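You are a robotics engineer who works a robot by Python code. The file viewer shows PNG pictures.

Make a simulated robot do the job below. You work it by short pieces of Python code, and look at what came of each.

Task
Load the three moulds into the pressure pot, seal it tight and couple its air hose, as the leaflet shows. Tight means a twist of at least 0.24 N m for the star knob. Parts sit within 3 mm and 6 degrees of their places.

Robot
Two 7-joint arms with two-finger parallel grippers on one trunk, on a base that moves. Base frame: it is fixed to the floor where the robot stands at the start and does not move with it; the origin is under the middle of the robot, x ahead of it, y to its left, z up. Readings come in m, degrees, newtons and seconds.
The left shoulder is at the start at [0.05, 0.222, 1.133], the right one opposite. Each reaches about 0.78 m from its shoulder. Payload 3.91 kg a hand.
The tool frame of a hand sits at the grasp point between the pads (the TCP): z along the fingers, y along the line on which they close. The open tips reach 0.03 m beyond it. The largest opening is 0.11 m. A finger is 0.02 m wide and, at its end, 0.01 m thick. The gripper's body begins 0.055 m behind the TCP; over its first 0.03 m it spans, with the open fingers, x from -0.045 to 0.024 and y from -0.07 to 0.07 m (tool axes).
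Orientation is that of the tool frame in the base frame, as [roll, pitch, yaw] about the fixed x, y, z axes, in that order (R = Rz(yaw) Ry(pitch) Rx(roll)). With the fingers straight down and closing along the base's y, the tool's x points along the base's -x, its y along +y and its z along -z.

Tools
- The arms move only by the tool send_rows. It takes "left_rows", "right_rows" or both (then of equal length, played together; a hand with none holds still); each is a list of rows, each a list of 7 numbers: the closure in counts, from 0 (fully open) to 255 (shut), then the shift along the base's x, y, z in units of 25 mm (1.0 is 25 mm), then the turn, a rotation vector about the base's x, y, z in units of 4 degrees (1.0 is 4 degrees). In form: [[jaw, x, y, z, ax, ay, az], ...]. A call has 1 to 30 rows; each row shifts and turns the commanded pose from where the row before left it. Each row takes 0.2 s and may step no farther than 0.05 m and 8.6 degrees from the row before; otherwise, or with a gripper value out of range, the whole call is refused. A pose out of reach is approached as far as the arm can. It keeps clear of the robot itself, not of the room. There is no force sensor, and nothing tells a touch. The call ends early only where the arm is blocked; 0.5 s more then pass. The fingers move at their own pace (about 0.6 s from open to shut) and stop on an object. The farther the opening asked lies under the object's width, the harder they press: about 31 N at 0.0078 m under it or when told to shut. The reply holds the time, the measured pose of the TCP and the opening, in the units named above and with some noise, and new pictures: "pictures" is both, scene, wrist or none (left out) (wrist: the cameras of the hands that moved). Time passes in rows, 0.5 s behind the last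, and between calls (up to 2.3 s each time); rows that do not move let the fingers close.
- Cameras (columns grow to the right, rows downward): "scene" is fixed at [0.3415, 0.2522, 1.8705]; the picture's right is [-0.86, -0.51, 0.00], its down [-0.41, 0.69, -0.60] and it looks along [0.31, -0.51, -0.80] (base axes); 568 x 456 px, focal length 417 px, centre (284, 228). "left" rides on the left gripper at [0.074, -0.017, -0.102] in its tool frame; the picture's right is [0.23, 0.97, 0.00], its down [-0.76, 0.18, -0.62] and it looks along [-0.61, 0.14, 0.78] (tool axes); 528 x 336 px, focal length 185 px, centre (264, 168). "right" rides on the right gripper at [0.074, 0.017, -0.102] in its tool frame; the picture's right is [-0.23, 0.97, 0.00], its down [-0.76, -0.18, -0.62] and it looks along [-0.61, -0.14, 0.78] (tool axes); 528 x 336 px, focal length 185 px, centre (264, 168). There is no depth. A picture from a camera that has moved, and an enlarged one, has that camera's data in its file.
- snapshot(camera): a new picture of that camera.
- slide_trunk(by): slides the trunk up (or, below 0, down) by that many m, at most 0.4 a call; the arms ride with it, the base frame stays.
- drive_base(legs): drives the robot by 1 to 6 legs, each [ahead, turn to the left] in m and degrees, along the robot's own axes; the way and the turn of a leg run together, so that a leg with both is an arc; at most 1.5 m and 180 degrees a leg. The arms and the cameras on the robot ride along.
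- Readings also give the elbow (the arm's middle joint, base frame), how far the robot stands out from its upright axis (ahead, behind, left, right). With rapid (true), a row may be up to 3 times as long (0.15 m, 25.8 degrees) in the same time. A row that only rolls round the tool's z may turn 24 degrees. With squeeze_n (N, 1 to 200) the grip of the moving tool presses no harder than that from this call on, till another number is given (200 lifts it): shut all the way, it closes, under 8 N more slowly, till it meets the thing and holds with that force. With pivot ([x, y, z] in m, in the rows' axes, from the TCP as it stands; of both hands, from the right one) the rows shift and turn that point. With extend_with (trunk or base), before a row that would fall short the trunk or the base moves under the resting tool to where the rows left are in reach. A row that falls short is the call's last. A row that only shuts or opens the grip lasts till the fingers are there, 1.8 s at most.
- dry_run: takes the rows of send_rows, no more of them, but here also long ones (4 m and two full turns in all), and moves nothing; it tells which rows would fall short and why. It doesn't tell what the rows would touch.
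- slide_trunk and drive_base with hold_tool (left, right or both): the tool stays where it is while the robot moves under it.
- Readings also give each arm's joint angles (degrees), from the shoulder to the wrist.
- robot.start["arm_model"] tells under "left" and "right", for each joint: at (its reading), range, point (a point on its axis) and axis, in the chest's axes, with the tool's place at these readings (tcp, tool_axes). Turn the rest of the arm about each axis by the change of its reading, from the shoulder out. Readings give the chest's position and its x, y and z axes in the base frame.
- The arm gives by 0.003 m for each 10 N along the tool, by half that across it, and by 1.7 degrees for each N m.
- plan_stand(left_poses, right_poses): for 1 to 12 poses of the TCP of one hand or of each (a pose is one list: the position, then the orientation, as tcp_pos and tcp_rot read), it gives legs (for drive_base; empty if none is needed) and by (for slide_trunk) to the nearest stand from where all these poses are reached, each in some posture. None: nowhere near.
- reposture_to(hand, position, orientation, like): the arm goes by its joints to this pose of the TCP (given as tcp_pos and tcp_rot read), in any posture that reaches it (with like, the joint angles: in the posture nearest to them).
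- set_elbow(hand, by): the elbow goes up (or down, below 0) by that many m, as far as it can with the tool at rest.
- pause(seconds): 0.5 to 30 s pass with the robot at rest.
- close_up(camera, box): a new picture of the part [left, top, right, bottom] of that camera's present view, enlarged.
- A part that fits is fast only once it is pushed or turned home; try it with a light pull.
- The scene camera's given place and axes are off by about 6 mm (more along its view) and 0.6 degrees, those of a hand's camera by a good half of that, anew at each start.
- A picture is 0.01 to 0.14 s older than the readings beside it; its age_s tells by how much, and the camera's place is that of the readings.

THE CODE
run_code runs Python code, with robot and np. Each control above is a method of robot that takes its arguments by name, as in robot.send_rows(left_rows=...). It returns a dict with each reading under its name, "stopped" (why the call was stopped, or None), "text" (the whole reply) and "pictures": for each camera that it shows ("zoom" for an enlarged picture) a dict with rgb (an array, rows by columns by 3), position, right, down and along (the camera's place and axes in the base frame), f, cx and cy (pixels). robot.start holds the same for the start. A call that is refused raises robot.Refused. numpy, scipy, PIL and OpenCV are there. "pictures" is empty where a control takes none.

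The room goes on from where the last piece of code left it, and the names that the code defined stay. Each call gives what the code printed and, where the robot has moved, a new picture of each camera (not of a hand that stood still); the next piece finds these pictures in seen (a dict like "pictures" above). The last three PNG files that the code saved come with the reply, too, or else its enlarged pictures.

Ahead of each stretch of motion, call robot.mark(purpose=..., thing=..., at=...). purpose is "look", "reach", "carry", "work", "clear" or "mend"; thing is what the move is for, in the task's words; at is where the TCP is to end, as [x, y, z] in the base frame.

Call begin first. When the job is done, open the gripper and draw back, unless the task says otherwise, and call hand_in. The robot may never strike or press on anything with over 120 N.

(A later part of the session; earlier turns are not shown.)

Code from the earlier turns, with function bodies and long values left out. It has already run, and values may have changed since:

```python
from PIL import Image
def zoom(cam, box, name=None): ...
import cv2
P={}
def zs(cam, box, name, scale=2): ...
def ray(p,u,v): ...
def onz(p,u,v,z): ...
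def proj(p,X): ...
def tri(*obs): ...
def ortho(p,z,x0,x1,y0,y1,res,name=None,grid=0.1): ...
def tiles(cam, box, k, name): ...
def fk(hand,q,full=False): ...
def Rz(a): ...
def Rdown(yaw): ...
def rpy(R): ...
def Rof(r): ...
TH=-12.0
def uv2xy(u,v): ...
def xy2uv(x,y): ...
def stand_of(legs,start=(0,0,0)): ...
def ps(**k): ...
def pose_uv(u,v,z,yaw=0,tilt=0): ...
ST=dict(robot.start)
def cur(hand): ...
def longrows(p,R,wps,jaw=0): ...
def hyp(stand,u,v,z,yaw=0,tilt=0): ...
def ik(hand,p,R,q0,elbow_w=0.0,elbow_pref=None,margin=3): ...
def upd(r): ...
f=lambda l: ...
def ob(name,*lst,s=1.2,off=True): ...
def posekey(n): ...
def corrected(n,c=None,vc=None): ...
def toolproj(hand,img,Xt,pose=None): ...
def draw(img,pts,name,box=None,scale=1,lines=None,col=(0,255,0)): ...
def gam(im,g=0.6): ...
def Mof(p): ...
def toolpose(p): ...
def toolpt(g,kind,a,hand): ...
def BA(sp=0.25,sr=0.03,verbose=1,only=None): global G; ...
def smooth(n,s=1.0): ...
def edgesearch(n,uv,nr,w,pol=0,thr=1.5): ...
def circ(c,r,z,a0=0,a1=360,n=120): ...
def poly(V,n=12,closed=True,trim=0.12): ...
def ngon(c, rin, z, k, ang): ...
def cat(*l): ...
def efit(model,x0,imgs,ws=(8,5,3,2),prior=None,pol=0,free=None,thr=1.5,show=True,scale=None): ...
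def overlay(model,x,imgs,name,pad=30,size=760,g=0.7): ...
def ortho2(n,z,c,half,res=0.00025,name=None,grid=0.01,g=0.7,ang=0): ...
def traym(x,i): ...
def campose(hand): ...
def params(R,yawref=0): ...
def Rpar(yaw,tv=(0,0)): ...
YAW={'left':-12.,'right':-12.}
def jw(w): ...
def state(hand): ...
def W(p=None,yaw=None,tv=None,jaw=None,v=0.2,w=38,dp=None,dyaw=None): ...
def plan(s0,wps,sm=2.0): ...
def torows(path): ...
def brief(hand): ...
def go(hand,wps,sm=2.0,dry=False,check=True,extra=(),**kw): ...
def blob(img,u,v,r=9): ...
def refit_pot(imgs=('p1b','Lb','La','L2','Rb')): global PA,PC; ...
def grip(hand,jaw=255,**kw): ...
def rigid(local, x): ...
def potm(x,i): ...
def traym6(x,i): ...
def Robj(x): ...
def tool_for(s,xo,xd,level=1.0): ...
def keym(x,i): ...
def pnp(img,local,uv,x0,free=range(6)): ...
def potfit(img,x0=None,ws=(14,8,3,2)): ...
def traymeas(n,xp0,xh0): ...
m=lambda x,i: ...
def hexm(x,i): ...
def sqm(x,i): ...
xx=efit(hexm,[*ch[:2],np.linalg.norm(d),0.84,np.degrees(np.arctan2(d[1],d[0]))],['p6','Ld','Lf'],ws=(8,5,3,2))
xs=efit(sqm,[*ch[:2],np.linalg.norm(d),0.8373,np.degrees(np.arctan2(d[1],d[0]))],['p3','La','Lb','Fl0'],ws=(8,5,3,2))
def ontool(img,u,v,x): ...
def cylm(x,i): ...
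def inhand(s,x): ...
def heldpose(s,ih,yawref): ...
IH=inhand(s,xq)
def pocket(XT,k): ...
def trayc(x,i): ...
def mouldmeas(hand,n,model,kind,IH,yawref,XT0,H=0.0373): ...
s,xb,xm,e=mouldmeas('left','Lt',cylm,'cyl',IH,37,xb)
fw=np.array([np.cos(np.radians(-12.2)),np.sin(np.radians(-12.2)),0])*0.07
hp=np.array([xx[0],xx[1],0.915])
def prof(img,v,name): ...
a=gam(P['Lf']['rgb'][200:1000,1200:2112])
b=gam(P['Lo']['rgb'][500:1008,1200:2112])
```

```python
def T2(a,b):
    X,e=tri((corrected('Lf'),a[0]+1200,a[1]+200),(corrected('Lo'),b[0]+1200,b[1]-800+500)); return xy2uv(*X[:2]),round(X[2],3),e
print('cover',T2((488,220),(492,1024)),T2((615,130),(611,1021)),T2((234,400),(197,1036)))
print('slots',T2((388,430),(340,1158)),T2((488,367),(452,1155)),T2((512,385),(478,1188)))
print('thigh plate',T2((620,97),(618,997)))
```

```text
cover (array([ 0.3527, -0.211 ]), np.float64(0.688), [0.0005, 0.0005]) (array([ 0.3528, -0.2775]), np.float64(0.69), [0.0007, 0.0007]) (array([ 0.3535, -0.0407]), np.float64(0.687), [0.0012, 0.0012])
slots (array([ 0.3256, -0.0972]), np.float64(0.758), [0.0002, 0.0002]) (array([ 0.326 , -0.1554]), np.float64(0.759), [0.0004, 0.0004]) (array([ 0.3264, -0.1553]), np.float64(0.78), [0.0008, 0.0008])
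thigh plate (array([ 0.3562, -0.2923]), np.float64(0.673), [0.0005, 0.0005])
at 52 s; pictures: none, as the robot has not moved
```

```python
r=upd(robot.drive_base(legs=[[0.07,0]])); s=brief('left'); print(xy2uv(*ST['chest position'][:2]),ST['robot x, y, heading'])
tiles('left',[0,0,528,252],4,'Lu')
def hexm6(x,i): return rigid(cat(poly(ngon([0,0],0.0188,0,6,0),10),poly(ngon([0,0],0.0139,0,6,0),6)),x)
xh=efit(hexm6,[xx[0],xx[1],0.8373,xx[4],0,0],['Lu'],ws=(14,10,6,3,2),free=[0,1,2,3]); print(xh,xx)
overlay(hexm6,xh,['Lu'],'o1',size=800,pad=100)
```

```text
left t 53.7 tcp [ 0.9518 -0.0283  0.9133] yaw 92.36 tilt [-0.22  0.05] read [0.9516, -0.0274, 0.9144] [179.9, -0.3, -87.6] w 0.0594 q [92.6, 41.7, -101.0, 67.6, -84.4, 82.2, -50.1] elbow [0.7126, 0.1358, 1.1425] chest [0.3484, -0.2041, 1.135] stopped None
[ 0.3832 -0.1272] [0.348, -0.2036, -12.2]
   Lu n 64 / 96 inl 53 med 0.23
[  0.9515  -0.0264   0.8375 -57.1563   0.       0.    ] [  0.9518  -0.0265   0.0188   0.8372 -57.882 ]
at 54 s; pictures: scene, right, left, o1.png
```

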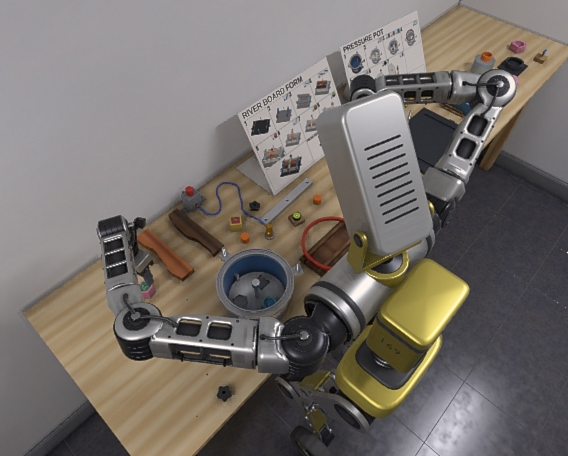

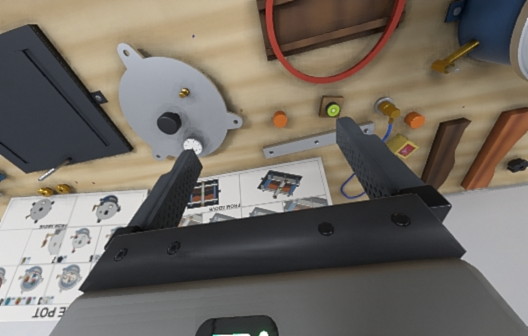

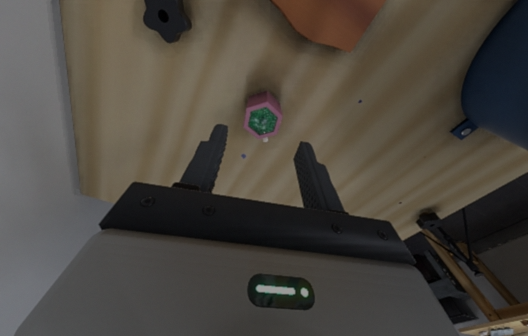

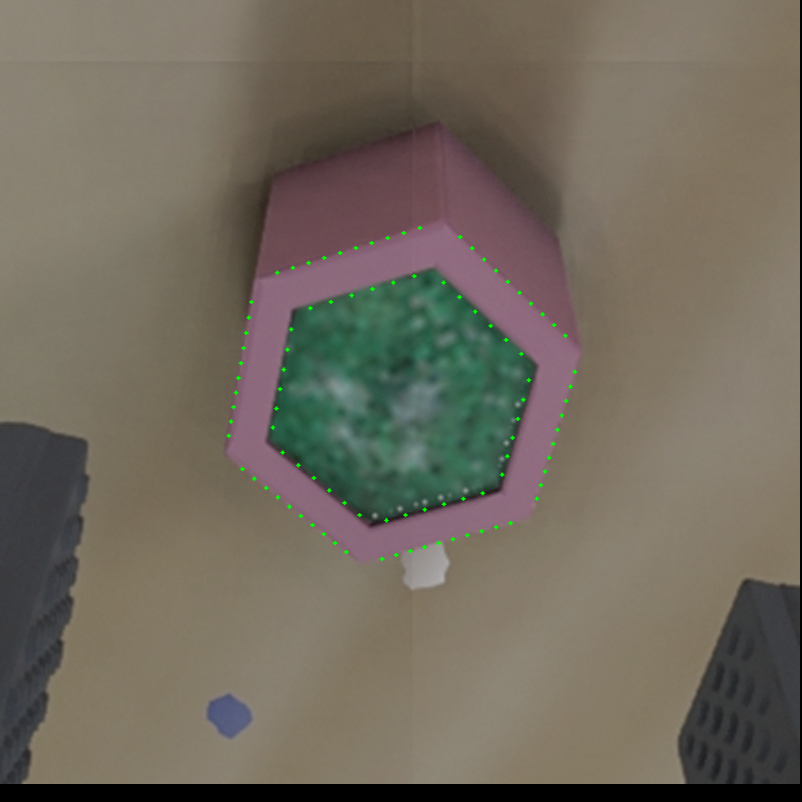

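```python
tiles('right',[0,0,528,336],4,'Rc')
def hexm6(x,i): return rigid(cat(poly(ngon([0,0],0.0188,0,6,0),12),poly(ngon([0,0],0.0147,0,6,0),6)),x)
xh=efit(hexm6,xh,['Lu'],ws=(4,3,2),free=[0,1,2,3]); print(xh)
go('left',[W([xh[0],xh[1],0.895],92.5,(0,0),jw(0.054),v=0.08),W([xh[0],xh[1],0.8525],v=0.08)])
tiles('left',[132,0,396,252],4,'Lv')
x=efit(hexm6,xh,['Lv'],ws=(14,10,6,3,2),free=[0,1,2,3]); print(x)
s=state('left'); assert np.linalg.norm(x[:2]-s[:2])<0.003
s=grip('left')
tiles('left',[132,0,396,252],4,'Lw')
xq=efit(hexm6,x,['Lw'],ws=(8,5,3,2),free=[0,1,2,3]); print(xq)
IH=inhand(s,xq); print(IH[0])
overlay(hexm6,xq,['Lw'],'o1',size=800,pad=100)
```

```text
Lu n 83 / 108 inl 72 med 0.32
[  0.9514  -0.0261   0.8368 -56.9612   0.       0.    ]
left t 55.3 tcp [ 0.9515 -0.0254  0.851 ] yaw 92.32 tilt [-0.29  0.09] read [0.9514, -0.0248, 0.8536] [179.9, -0.3, -87.6] w 0.0539 q [85.9, 40.5, -101.9, 64.9, -86.4, 75.5, -51.2] elbow [0.7158, 0.1261, 1.1126] chest [0.3486, -0.2041, 1.135] stopped None
  rows 6 err mm [ 0.04  0.7  -1.54] deg [-0.18 -0.29  0.09]
   Lv n 83 / 108 inl 72 med 0.39
[  0.9513  -0.0257   0.8357 -56.8364   0.       0.    ]
left t 56.1 tcp [ 0.9515 -0.0255  0.8513] yaw 92.31 tilt [-0.29  0.08] read [0.9514, -0.0248, 0.854] [179.9, -0.3, -87.6] w 0.037 q [85.9, 40.5, -101.9, 64.9, -86.4, 75.5, -51.2] elbow [0.7158, 0.1261, 1.1126] chest [0.3486, -0.2041, 1.135] stopped None
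   Lw n 71 / 108 inl 63 med 0.43
[  0.9512  -0.0257   0.8356 -57.5997   0.       0.    ]
[0.0001 0.0003 0.0157]
at 56 s; pictures: scene, left, o1.png
```

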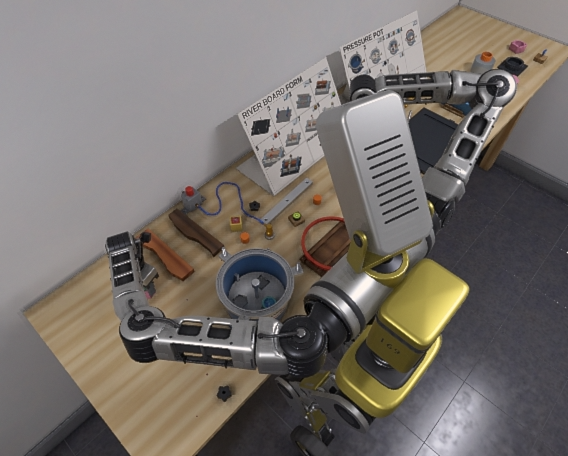

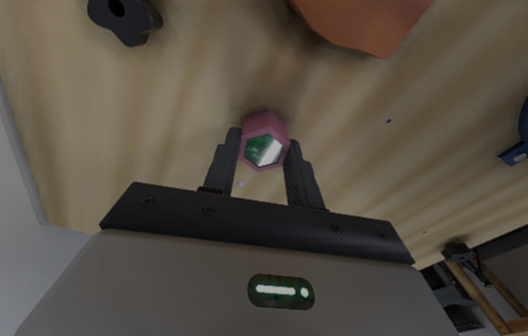

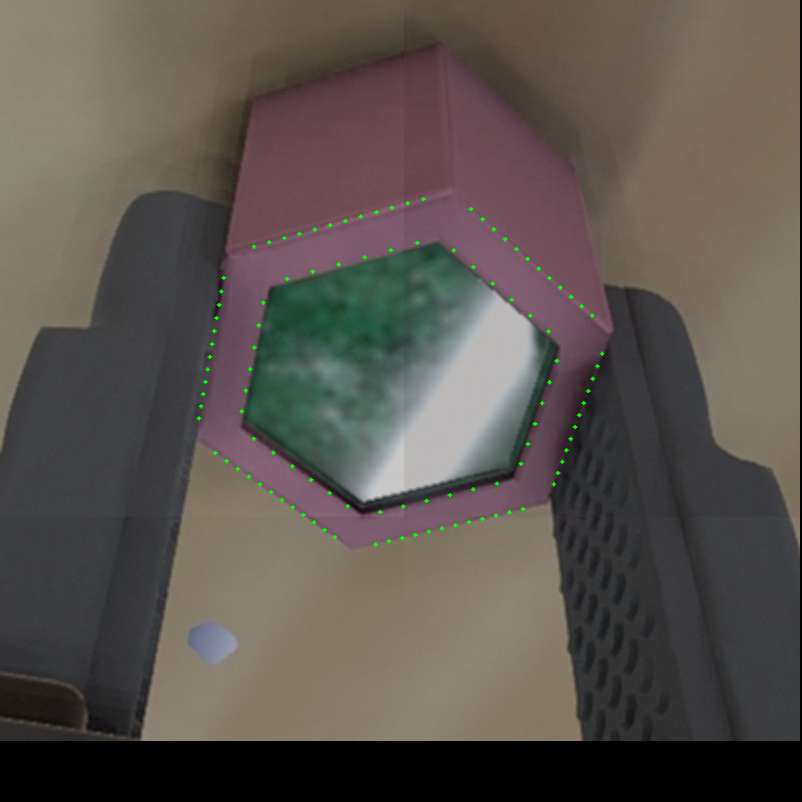

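```python
HV=ngon([0,0],0.0188,-0.0373,6,0)  # vertices at 30,90,...
def hexmb(x,i): return rigid(cat(poly(ngon([0,0],0.0188,0,6,0),12),poly(ngon([0,0],0.0147,0,6,0),6),poly([HV[4],HV[5],HV[0]],14,False)),x)
xq=efit(hexmb,xq,['Lw'],ws=(4,3,2),free=[0,1,2,3]); print(xq); IH=inhand(s,xq)
XT=np.array([0.6689,-0.1673,0.818,-12.5,0,0])
pk=pocket(XT,'hex'); tp,yaw,tv=tool_for(s,xq,[*(pk+[0,0,0.010+0.0373]),XT[3]-60,0,0]); print(tp,yaw,tv)
robot.mark(purpose='carry',thing='six-sided mould',at=list(tp-[0,0,0.017]))
go('left',[W([s[0]-0.003,s[1],0.89],v=0.12),W([s[0]-0.09,s[1]-0.03,0.997],86,v=0.18),W([tp[0],tp[1],0.997],yaw,tv,v=0.18),W([tp[0],tp[1],0.96],v=0.12),W(tp,v=0.08)])
s,xb,xm,e=mouldmeas('left','Lx',hexmb,'hex',IH,-72,XT)
```

```text
Lw n 95 / 136 inl 83 med 0.34
[  0.9512  -0.0259   0.8359 -57.4142   0.       0.    ]
[ 0.7017 -0.1316  0.8807] 77.21955930755612 [-0.2592  0.1526]
left t 60.3 tcp [ 0.7013 -0.1324  0.8825] yaw 77.34 tilt [-0.09 -0.02] read [0.7009, -0.1318, 0.8843] [-179.8, -0.1, -102.7] w 0.037 q [91.8, 45.6, -105.9, 127.3, -98.0, 77.6, -8.0] elbow [0.7071, 0.1537, 1.135] chest [0.3486, -0.2041, 1.1355] stopped None
  rows 19 err mm [-0.37 -0.85  1.8 ] deg [ 0.12  0.17 -0.17]
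   Lx n 95 / 231 inl 81 med 0.46
   Lx n 85 / 136 inl 75 med 0.33
tray [  0.6694  -0.168    0.8175 -12.4904] pocket [ 0.7018 -0.1326  0.8175] 
mould [  0.7008  -0.1331   0.8676 -72.6339   0.1655  -0.1675] slip [-0.2 -0.3  0.5 -0.3] 
bottom-pocket mm [-0.92 -0.31 12.81]
at 60 s; pictures: scene, left, o1.png
```

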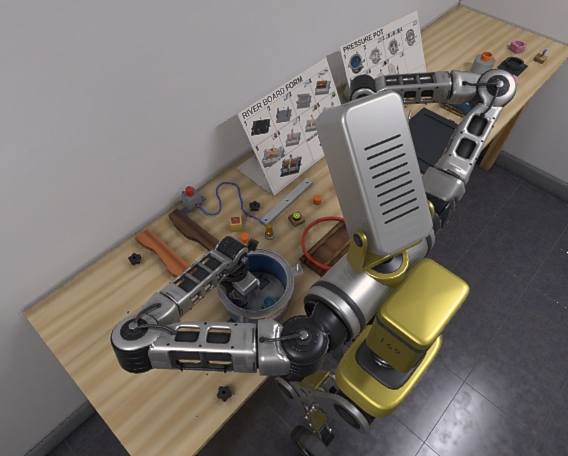

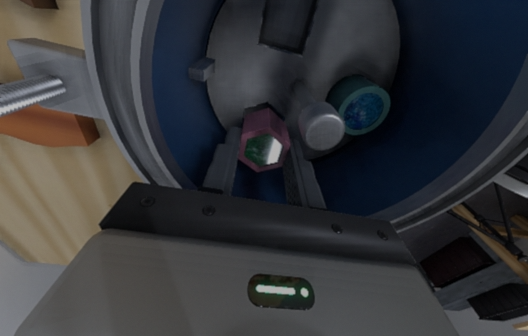

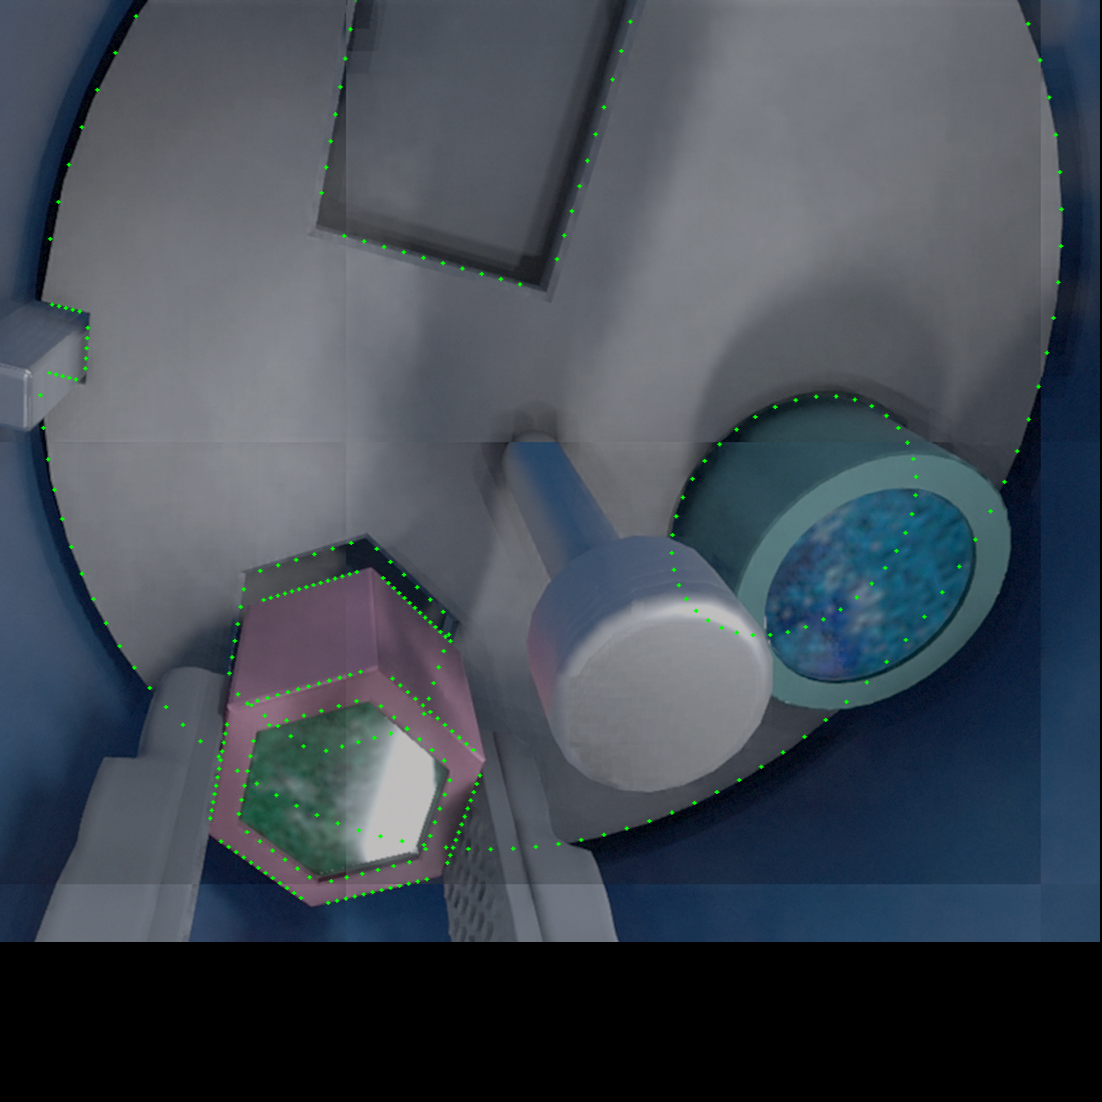

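```python
go('left',[W(dp=[-e[0],-e[1],-0.003],v=0.015),W(dp=[0,0,-(e[2]-0.003-0.002)],v=0.02)],sm=1.5)
s,xb,xm,e=mouldmeas('left','Ly',hexmb,'hex',IH,-72,xb)
if np.linalg.norm(e[:2])<0.0008:
    go('left',[W(dp=[-0.6*e[0],-0.6*e[1],-0.001],v=0.01),W(dp=[0,0,-(e[2]+0.0058)],v=0.015)],sm=1.5)
    s,xb,xm,e=mouldmeas('left','Lz',hexm6,'hex',IH,-72,xb)
```

```text
left t 61.5 tcp [ 0.7027 -0.1313  0.8717] yaw 77.40 tilt [-0.01 -0.01] read [0.7023, -0.1304, 0.8724] [-179.8, 0.0, -102.7] w 0.037 q [90.6, 45.5, -106.6, 126.6, -99.6, 76.7, -8.2] elbow [0.7055, 0.1506, 1.1312] chest [0.3486, -0.2041, 1.1355] stopped None
  rows 5 err mm [0.49 0.83 0.02] deg [0.06 0.08 0.01]
   Ly n 82 / 231 inl 63 med 0.46
   Ly n 82 / 136 inl 63 med 0.47
tray [  0.6693  -0.1676   0.8164 -12.5229] pocket [ 0.7018 -0.1322  0.8164] 
mould [  0.7022  -0.1314   0.8564 -72.3298   0.247   -0.1609] slip [-0.2  0.2  0.1 -0. ] 
bottom-pocket mm [0.57 1.01 2.7 ]
at 62 s; pictures: scene, left, o1.png
```

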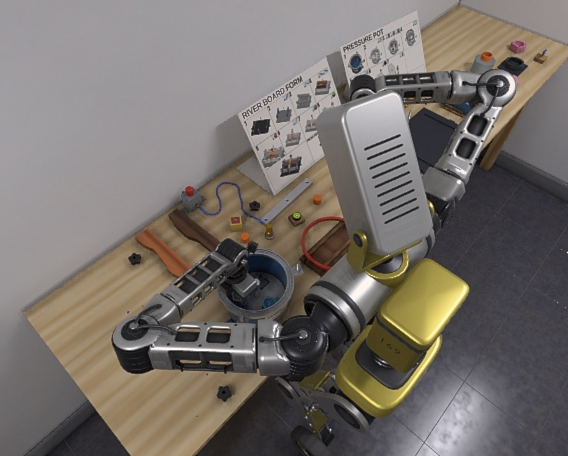

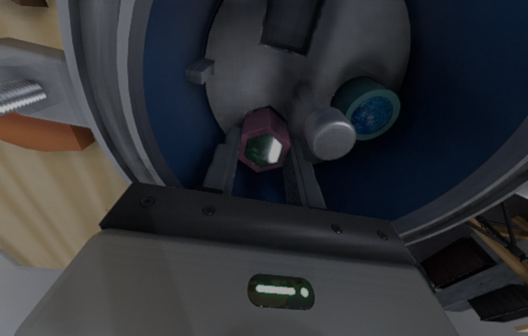

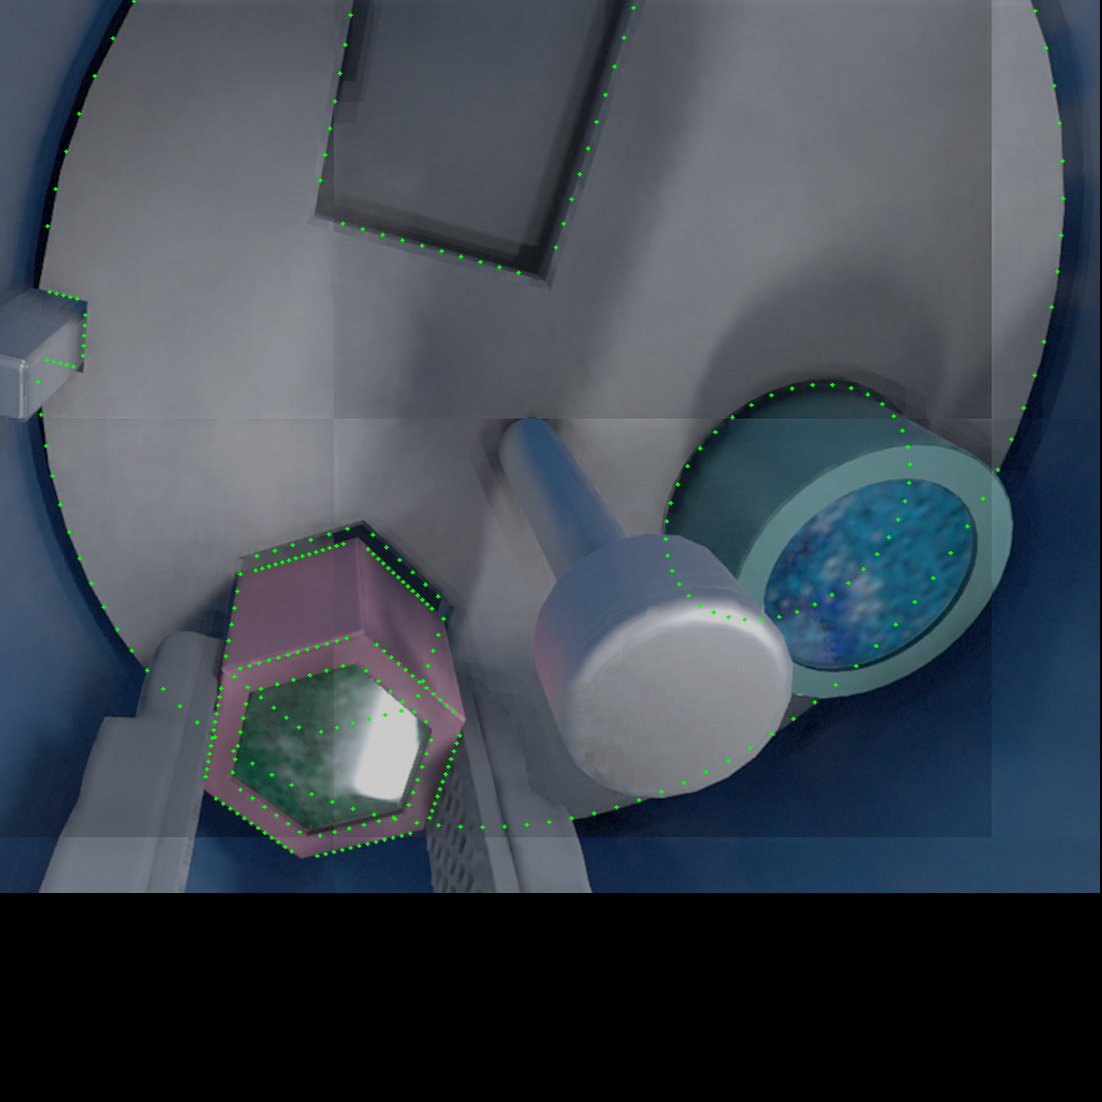

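```python
go('left',[W(dp=[-0.7*e[0],-0.75*e[1],-0.001],v=0.008),W(dp=[0,0,-0.004],v=0.015)],sm=1.5)
s,xb,xm,e=mouldmeas('left','Lz',hexm6,'hex',IH,-72,xb)
if np.linalg.norm(e[:2])<0.001 and e[2]<-0.0012:
    go('left',[W(dp=[0,0,-(e[2]+0.007)],v=0.015)],sm=1.5)
    s,xb,xm,e=mouldmeas('left','Lz2',hexm6,'hex',IH,-72,xb)
```

```text
left t 62.5 tcp [ 0.7035 -0.1316  0.8668] yaw 77.43 tilt [-0.02 -0.04] read [0.7017, -0.1323, 0.8685] [-179.9, 0.0, -102.7] w 0.037 q [89.8, 45.1, -107.0, 126.2, -100.4, 76.3, -8.0] elbow [0.7045, 0.1483, 1.1275] chest [0.3486, -0.2041, 1.1355] stopped None
  rows 4 err mm [1.21 0.44 0.09] deg [ 0.03 -0.01 -0.03]
   Lz n 93 / 231 inl 73 med 0.49
   Lz n 83 / 108 inl 75 med 0.35
tray [  0.6702  -0.1674   0.8165 -12.2704] pocket [ 0.7025 -0.1319  0.8165] 
mould [  0.7032  -0.1311   0.8506 -72.5778   0.2374  -0.187 ] slip [-0.   0.8 -0.8 -0.3] 
bottom-pocket mm [ 0.81  0.96 -3.2 ]
at 63 s; pictures: scene, left, o1.png
```

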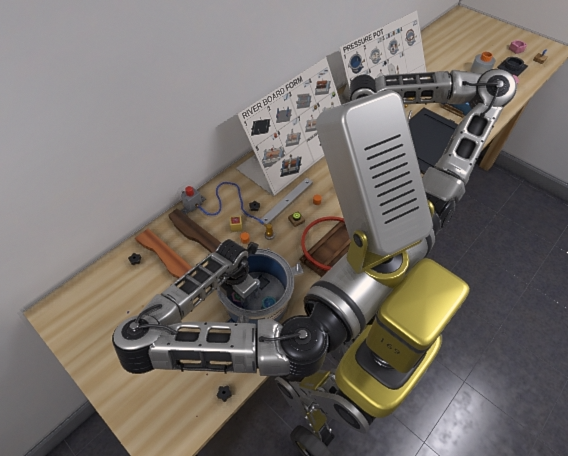

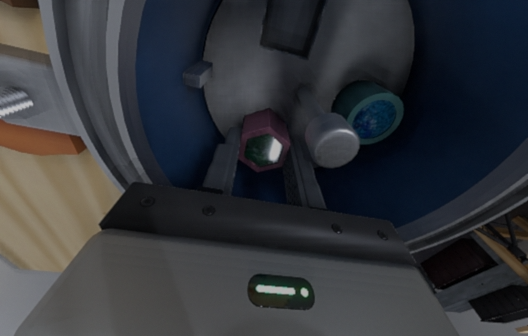

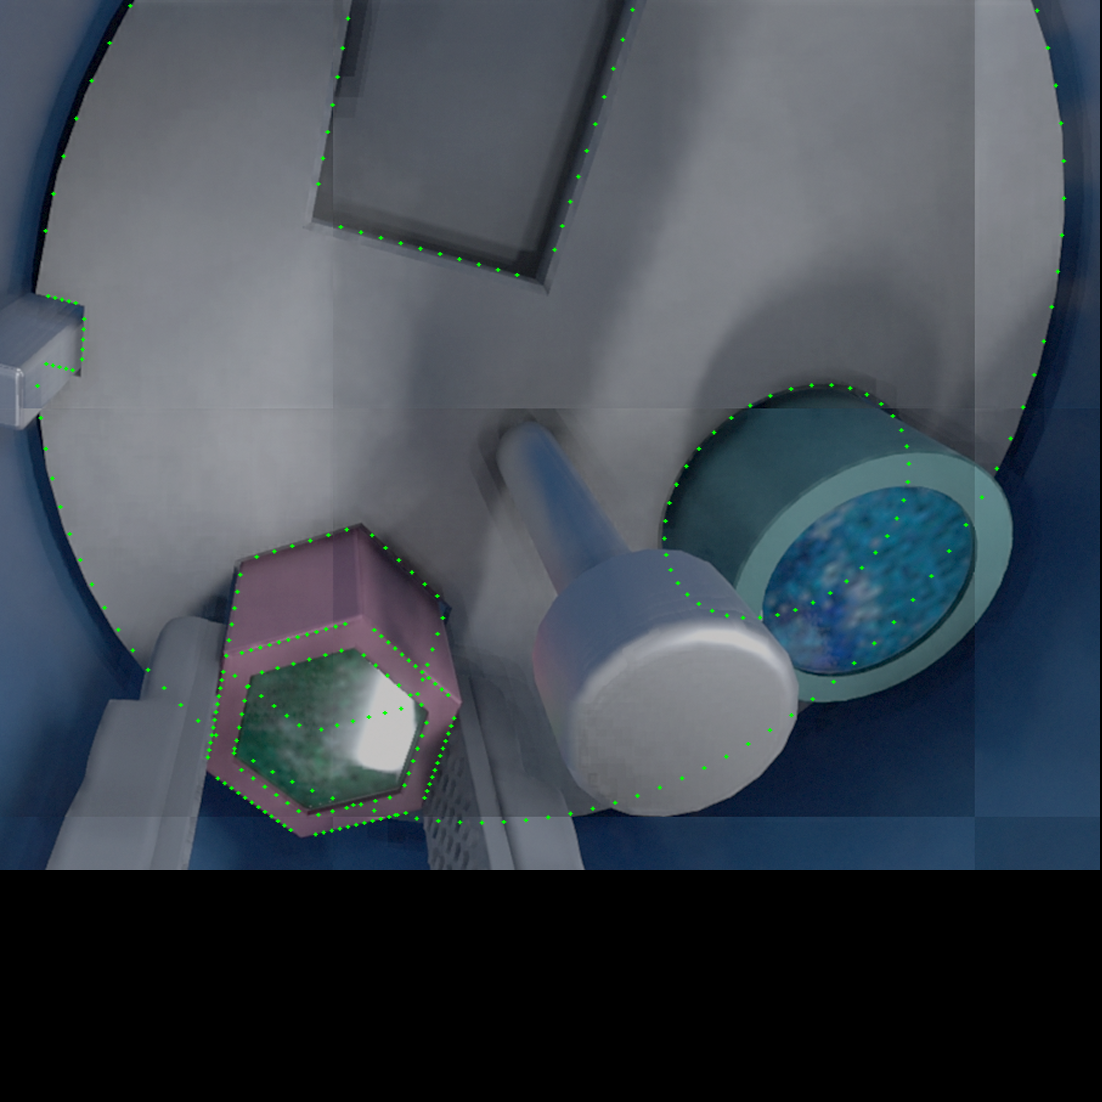

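```python
cm=lambda x,i: rigid(cat(circ([0,0],0.0198,0,n=60)),x)
xcc=efit(cm,[*pocket(xb,'cyl')[:2],xb[2]+0.03,0,0,0],['Lz'],ws=(10,6,3,2),free=[0,1,2]); print('cyl above tray',xcc[:3]-pocket(xb,'cyl'))
go('left',[W(dp=[-0.0004,-0.0002,-0.0048],v=0.015)],sm=1.5)
s,xb,xm,e=mouldmeas('left','Lz2',hexm6,'hex',IH,-72,xb)
```

```text
Lz n 41 / 60 inl 40 med 0.18
cyl above tray [-0.0011  0.001   0.0301]
left t 63.4 tcp [ 0.7014 -0.1326  0.8622] yaw 77.51 tilt [-0.1  -0.01] read [0.7012, -0.1311, 0.8628] [-179.9, -0.1, -102.7] w 0.037 q [89.3, 45.0, -107.3, 126.1, -101.1, 75.9, -7.9] elbow [0.7069, 0.1478, 1.1291] chest [0.3485, -0.2041, 1.1355] stopped None
  rows 4 err mm [-1.75 -0.83  0.2 ] deg [ 0.08 -0.07  0.03]
   Lz2 n 90 / 231 inl 72 med 0.46
   Lz2 n 77 / 108 inl 70 med 0.4
tray [  0.6689  -0.1679   0.8166 -12.3616] pocket [ 0.7013 -0.1325  0.8166] 
mould [  0.7011  -0.132    0.8459 -72.4698   0.1636  -0.1602] slip [-0.   0.9 -0.9 -0.3] 
bottom-pocket mm [-0.11  0.54 -8.06]
at 63 s; pictures: scene, left, o1.png
```

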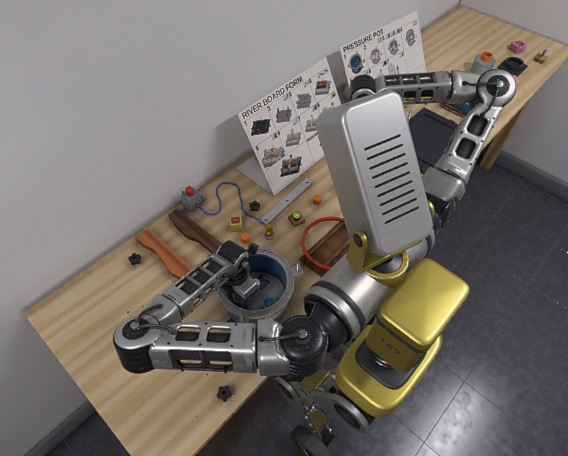

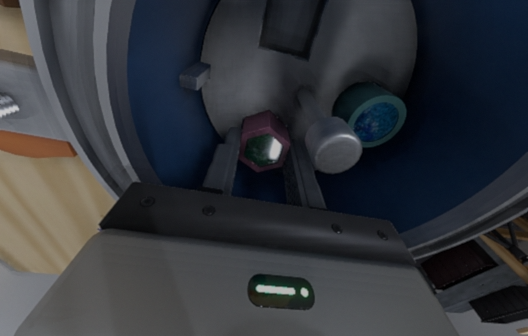

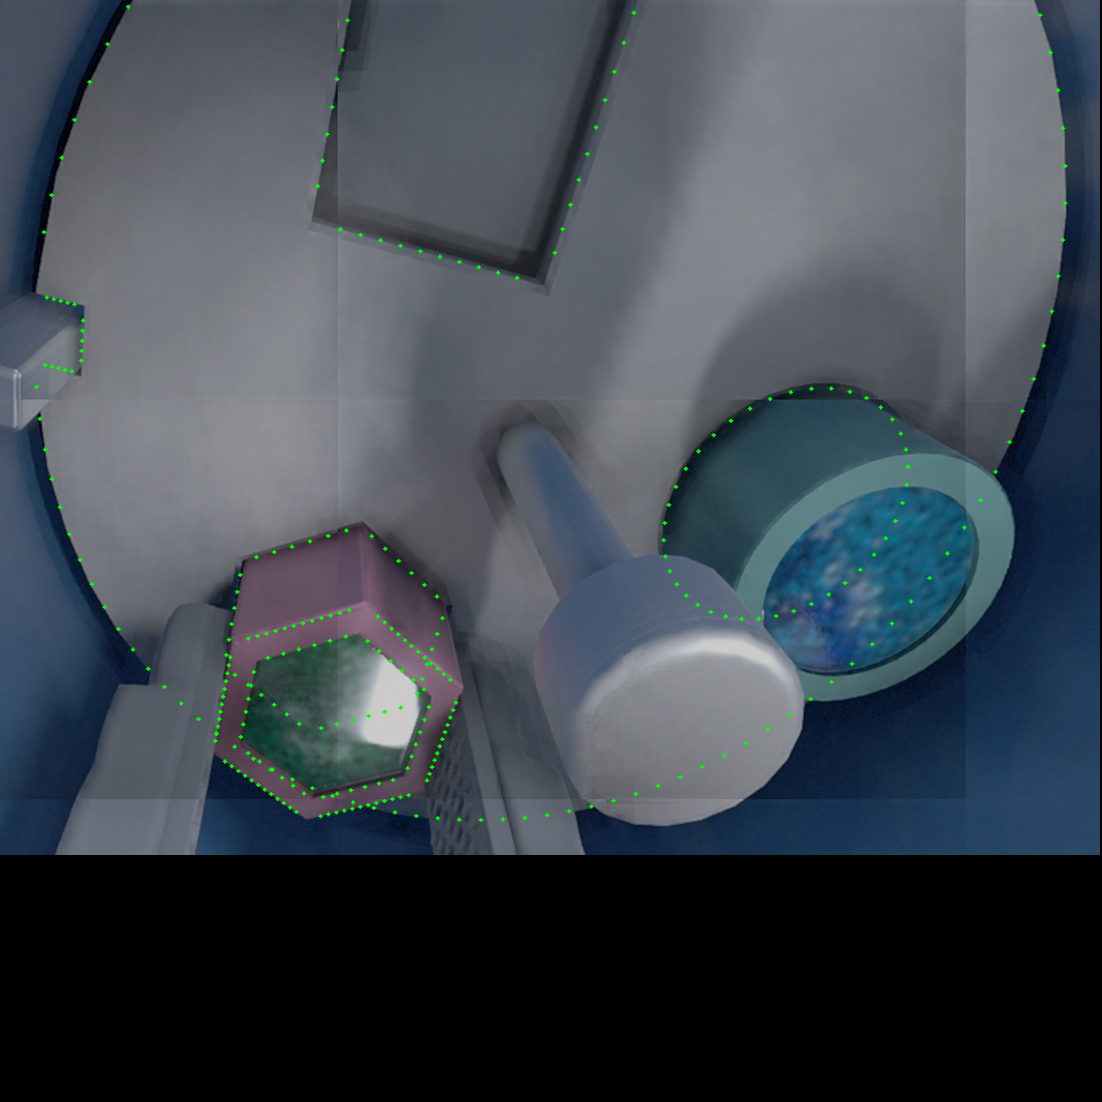

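```python
robot.mark(purpose='clear',thing='six-sided mould',at=[0.87,0.0,1.04])
grip('left',jw(0.044))
go('left',[W(dp=[0,0,0.04],v=0.08),W([s[0]+0.003,s[1]+0.001,0.99],v=0.15),W([0.87,0.0,1.04],170,(0,0),jw(0.06))])
zs('scene',[208,235,312,335],'tmp')
# plan the right arm's posture for the square mould
def chestT():
    return np.array(ST['chest position']), np.array(ST['chest axes']).T
print(ST['chest axes'])
cpos=np.array(ST['chest position']); CR=Rz(ST['robot x, y, heading'][2])
print('fk check',cpos+CR@fk('left',ST['left_joint angles'])[0],ST['left_tcp_pos'])
for yaw in (-51.7,-141.7):
    p=np.array([xs[0],xs[1],0.95]); q,e_,a,el=ik('right',CR.T@(p-cpos),CR.T@Rdown(yaw),np.array([90,20,-100,70,-90,80,-50.]))
    print(yaw,q.round(0),e_,a,cpos+CR@el)
```

```text
left t 64.0 tcp [ 0.7018 -0.1324  0.8616] yaw 77.49 tilt [-0.12 -0.03] read [0.7014, -0.1316, 0.8627] [-179.9, -0.1, -102.7] w 0.0439 q [89.2, 45.0, -107.4, 126.0, -101.3, 75.8, -7.9] elbow [0.7069, 0.1486, 1.1269] chest [0.3485, -0.2041, 1.1354] stopped None
left t 68.5 tcp [0.8717 0.0008 1.0404] yaw 169.85 tilt [0.06 0.02] read [0.8704, 0.0005, 1.0419] [180.0, 0.2, -10.4] w 0.059 q [109.4, 56.3, -99.2, 91.7, -79.0, 96.8, 37.2] elbow [0.6642, 0.1959, 1.1932] chest [0.3473, -0.2038, 1.1371] stopped None
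  rows 20 err mm [1.73 0.78 0.42] deg [-0.15  0.06  0.02]
[[0.9772, -0.2122, 0.0001], [0.2122, 0.9772, 0.0], [-0.0001, 0.0, 1.0]]
fk check [0.8688 0.0009 1.0417] [0.8704, 0.0005, 1.0419]
-51.7 [ 93.   9. -95.  62. -85.  87. -88.] 1.3091555857194496e-07 6.923205764108318e-05 [ 0.6335 -0.5208  1.1519]
-141.7 [ 94.   9. -97.  62. -83.  86.   2.] 7.988378672619808e-08 5.7969913645552924e-05 [ 0.6334 -0.5201  1.1571]
at 68 s; pictures: scene, left, tmp.png
```

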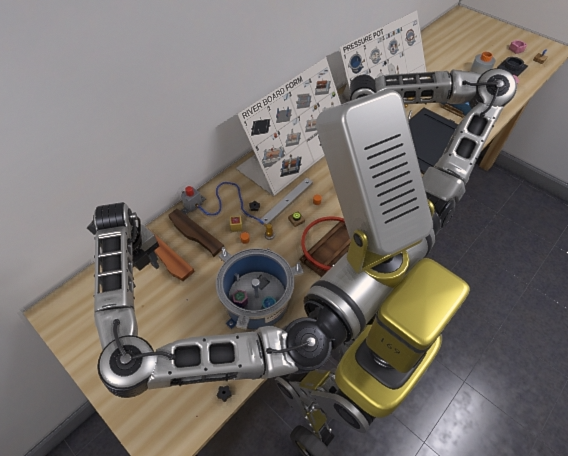

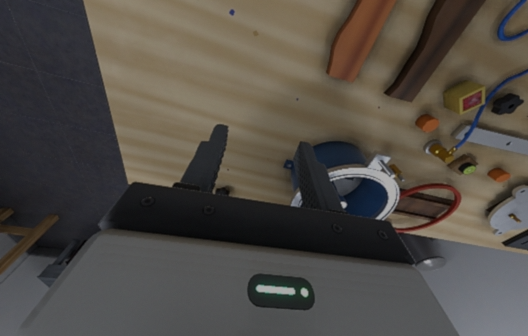

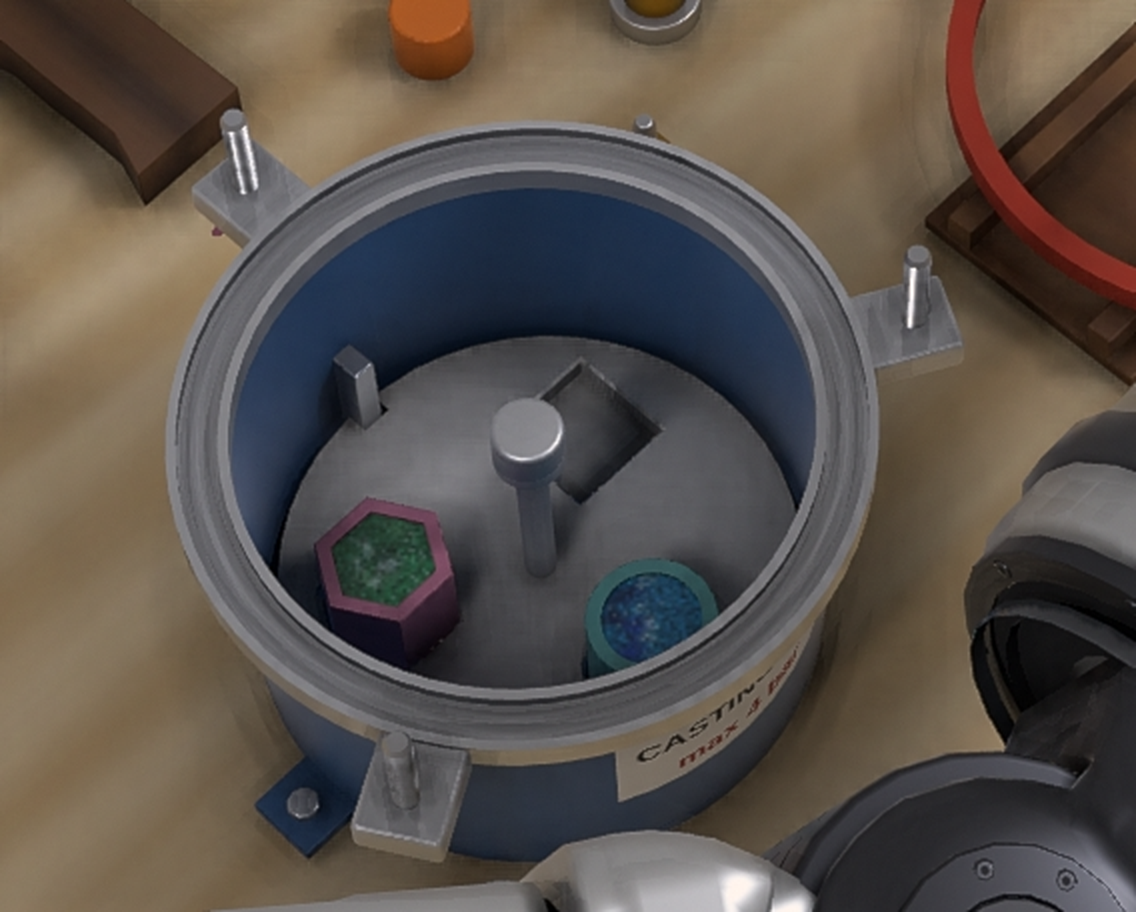

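```python
c=corrected('S4')
a=onz(c,1097,782,0.8); b=onz(c,945,677,0.8); a2=onz(c,1400,541,0.8); print('front L',a,'back L',b,'front R',a2)
for z in (1.0,1.05,1.1): print(z,onz(c,237*4,116*4,z),onz(c,327*4,55*4,z))
def sweep(q0,q1):
    for t in np.linspace(0,1,9):
        p,R,pts=fk('right',np.array(q0)*(1-t)+np.array(q1)*t,True)
        print('%.2f'%t,'tcp',cpos+CR@p,'wrist',cpos+CR@pts[5],'elbow',cpos+CR@pts[3],'z',(CR@R)[:,2].round(2))
q0=ST['right_joint angles']
for p in ([0.8655,-0.3494,0.97],[0.76,-0.42,1.03]):
    q,e_,a,el=ik('right',CR.T@(np.array(p)-cpos),CR.T@Rdown(-51.7),np.array([105,25,-90,70,-75,90,-80.])); print(q.round(0)); sweep(q0,q)
```

```text
front L [ 0.8313 -0.5261  0.8   ] back L [ 1.0122 -0.5619  0.8   ] front R [ 0.7392 -0.9345  0.8   ]
1.0 [ 1.0206 -0.6094  1.    ] [ 0.93   -1.0753  1.    ]
1.05 [ 0.9818 -0.5602  1.05  ] [ 0.8963 -0.9997  1.05  ]
1.1 [ 0.943 -0.511  1.1  ] [ 0.8627 -0.924   1.1   ]
[ 97.   9. -97.  62. -81.  88. -88.]
0.00 tcp [ 0.6006 -0.5691  1.0836] wrist [ 0.6004 -0.5692  1.2736] elbow [ 0.3356 -0.6814  1.2994] z [ 0.  0. -1.]
0.12 tcp [ 0.6086 -0.6252  1.0729] wrist [ 0.5833 -0.6609  1.2578] elbow [ 0.2997 -0.7092  1.2341] z [ 0.13  0.19 -0.97]
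0.25 tcp [ 0.6256 -0.6517  1.0356] wrist [ 0.5839 -0.7216  1.2072] elbow [ 0.299  -0.7246  1.1608] z [ 0.22  0.37 -0.9 ]
0.38 tcp [ 0.6619 -0.6393  0.9886] wrist [ 0.618  -0.739   1.1443] elbow [ 0.3336 -0.7265  1.0956] z [ 0.23  0.52 -0.82]
0.50 tcp [ 0.7125 -0.5902  0.951 ] wrist [ 0.6814 -0.7099  1.0952] elbow [ 0.3958 -0.7139  1.053 ] z [ 0.16  0.63 -0.76]
0.62 tcp [ 0.763  -0.5176  0.932 ] wrist [ 0.7548 -0.641   1.0762] elbow [ 0.4717 -0.6861  1.0414] z [ 0.04  0.65 -0.76]
0.75 tcp [ 0.803  -0.442   0.9297] wrist [ 0.8163 -0.5467  1.0877] elbow [ 0.5454 -0.6433  1.062 ] z [-0.07  0.55 -0.83]
0.88 tcp [ 0.8341 -0.3828  0.9406] wrist [ 0.8532 -0.4446  1.1192] elbow [ 0.6022 -0.5869  1.1084] z [-0.1   0.33 -0.94]
1.00 tcp [ 0.8655 -0.3494  0.97  ] wrist [ 0.8655 -0.3494  1.16  ] elbow [ 0.6324 -0.5196  1.1687] z [ 0.  0. -1.]
[105.  34. -94.  97. -77.  93. -78.]
0.00 tcp [ 0.6006 -0.5691  1.0836] wrist [ 0.6004 -0.5692  1.2736] elbow [ 0.3356 -0.6814  1.2994] z [ 0.  0. -1.]
0.12 tcp [ 0.5953 -0.6092  1.0771] wrist [ 0.5775 -0.6345  1.2645] elbow [ 0.2974 -0.703   1.2495] z [ 0.09  0.13 -0.99]
0.25 tcp [ 0.6004 -0.6244  1.0553] wrist [ 0.5702 -0.6769  1.2354] elbow [ 0.2878 -0.7183  1.1915] z [ 0.16  0.28 -0.95]
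0.38 tcp [ 0.6213 -0.6136  1.0298] wrist [ 0.5874 -0.6909  1.2   ] elbow [ 0.3076 -0.7269  1.1381] z [ 0.18  0.41 -0.9 ]
0.50 tcp [ 0.6538 -0.5802  1.0113] wrist [ 0.6264 -0.6747  1.1739] elbow [ 0.3521 -0.7277  1.1011] z [ 0.14  0.5  -0.86]
0.62 tcp [ 0.6886 -0.5324  1.0043] wrist [ 0.6752 -0.6308  1.1663] elbow [ 0.4115 -0.7192  1.0885] z [ 0.07  0.52 -0.85]
0.75 tcp [ 0.7179 -0.4817  1.0068] wrist [ 0.7189 -0.5662  1.177 ] elbow [ 0.474  -0.7004  1.1035] z [-0.01  0.45 -0.9 ]
0.88 tcp [ 0.7403 -0.4408  1.0151] wrist [ 0.7476 -0.4917  1.198 ] elbow [ 0.5276 -0.6706  1.1436] z [-0.04  0.27 -0.96]
1.00 tcp [ 0.76 -0.42  1.03] wrist [ 0.76 -0.42  1.22] elbow [ 0.5625 -0.6299  1.2016] z [-0. -0. -1.]
at 68 s; pictures: none, as the robot has not moved
```

```python
robot.mark(purpose='reach',thing='square mould',at=[xs[0],xs[1],0.853])
p=np.array([0.78,-0.40,1.02]); q,e_,a,el=ik('right',CR.T@(p-cpos),CR.T@Rdown(-51.7),np.array([105,25,-90,70,-75,90,-80.])); print(q)
r=upd(robot.reposture_to(hand='right',position=[float(v) for v in p],orientation=[float(v) for v in rpy(Rdown(-51.7))],like=[float(v) for v in q])); YAW['right']=-51.7
s=brief('right'); assert not r['stopped']
go('right',[W([xs[0],xs[1],0.945],-51.7,(0,0),jw(0.058)),W([xs[0],xs[1],0.905],v=0.12)])
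tiles('right',[0,0,528,252],4,'Rd')
def sqm6(x,i): return rigid(cat(poly(ngon([0,0],0.0173,0,4,0),14),poly(ngon([0,0],0.0132,0,4,0),8)),x)
xh=efit(sqm6,[xs[0],xs[1],0.8373,xs[4],0,0],['Rd'],ws=(14,10,6,3,2),free=[0,1,2,3]); print(xh,xs)
overlay(sqm6,xh,['Rd'],'o1',size=800,pad=100)
Image.fromarray(P['Rd']['rgb'][0:1000,100:2000]).save('Rd.png')
```

```text
[103.3908  28.4801 -94.6464  91.3225 -78.2169  91.5252 -77.9808]
right t 72.7 tcp [ 0.7802 -0.4     1.0196] yaw -51.92 tilt [ 0.15 -0.04] read [0.7812, -0.4001, 1.0197] [179.8, -0.1, 128.1] w 0.1102 q [101.5, 28.7, -92.0, 91.4, -79.7, 93.1, -77.5] elbow [0.5838, -0.6087, 1.191] chest [0.3472, -0.2039, 1.1373] stopped None
right t 74.4 tcp [ 0.8662 -0.3482  0.9044] yaw -51.58 tilt [-0.03  0.23] read [0.8657, -0.3487, 0.9051] [-179.8, 0.0, 128.5] w 0.058 q [89.0, 8.4, -97.0, 61.0, -87.3, 83.4, -88.2] elbow [0.632, -0.5187, 1.1292] chest [0.3474, -0.2038, 1.1373] stopped None
  rows 7 err mm [ 0.7   1.14 -0.59] deg [ 0.12 -0.03  0.23]
   Rd n 72 / 88 inl 68 med 0.26
[  0.8651  -0.3494   0.8376 -51.9964   0.       0.    ] [  0.8655  -0.3494   0.0173   0.8375 -51.6986]
at 74 s; pictures: scene, right, o1.png, Rd.png
```

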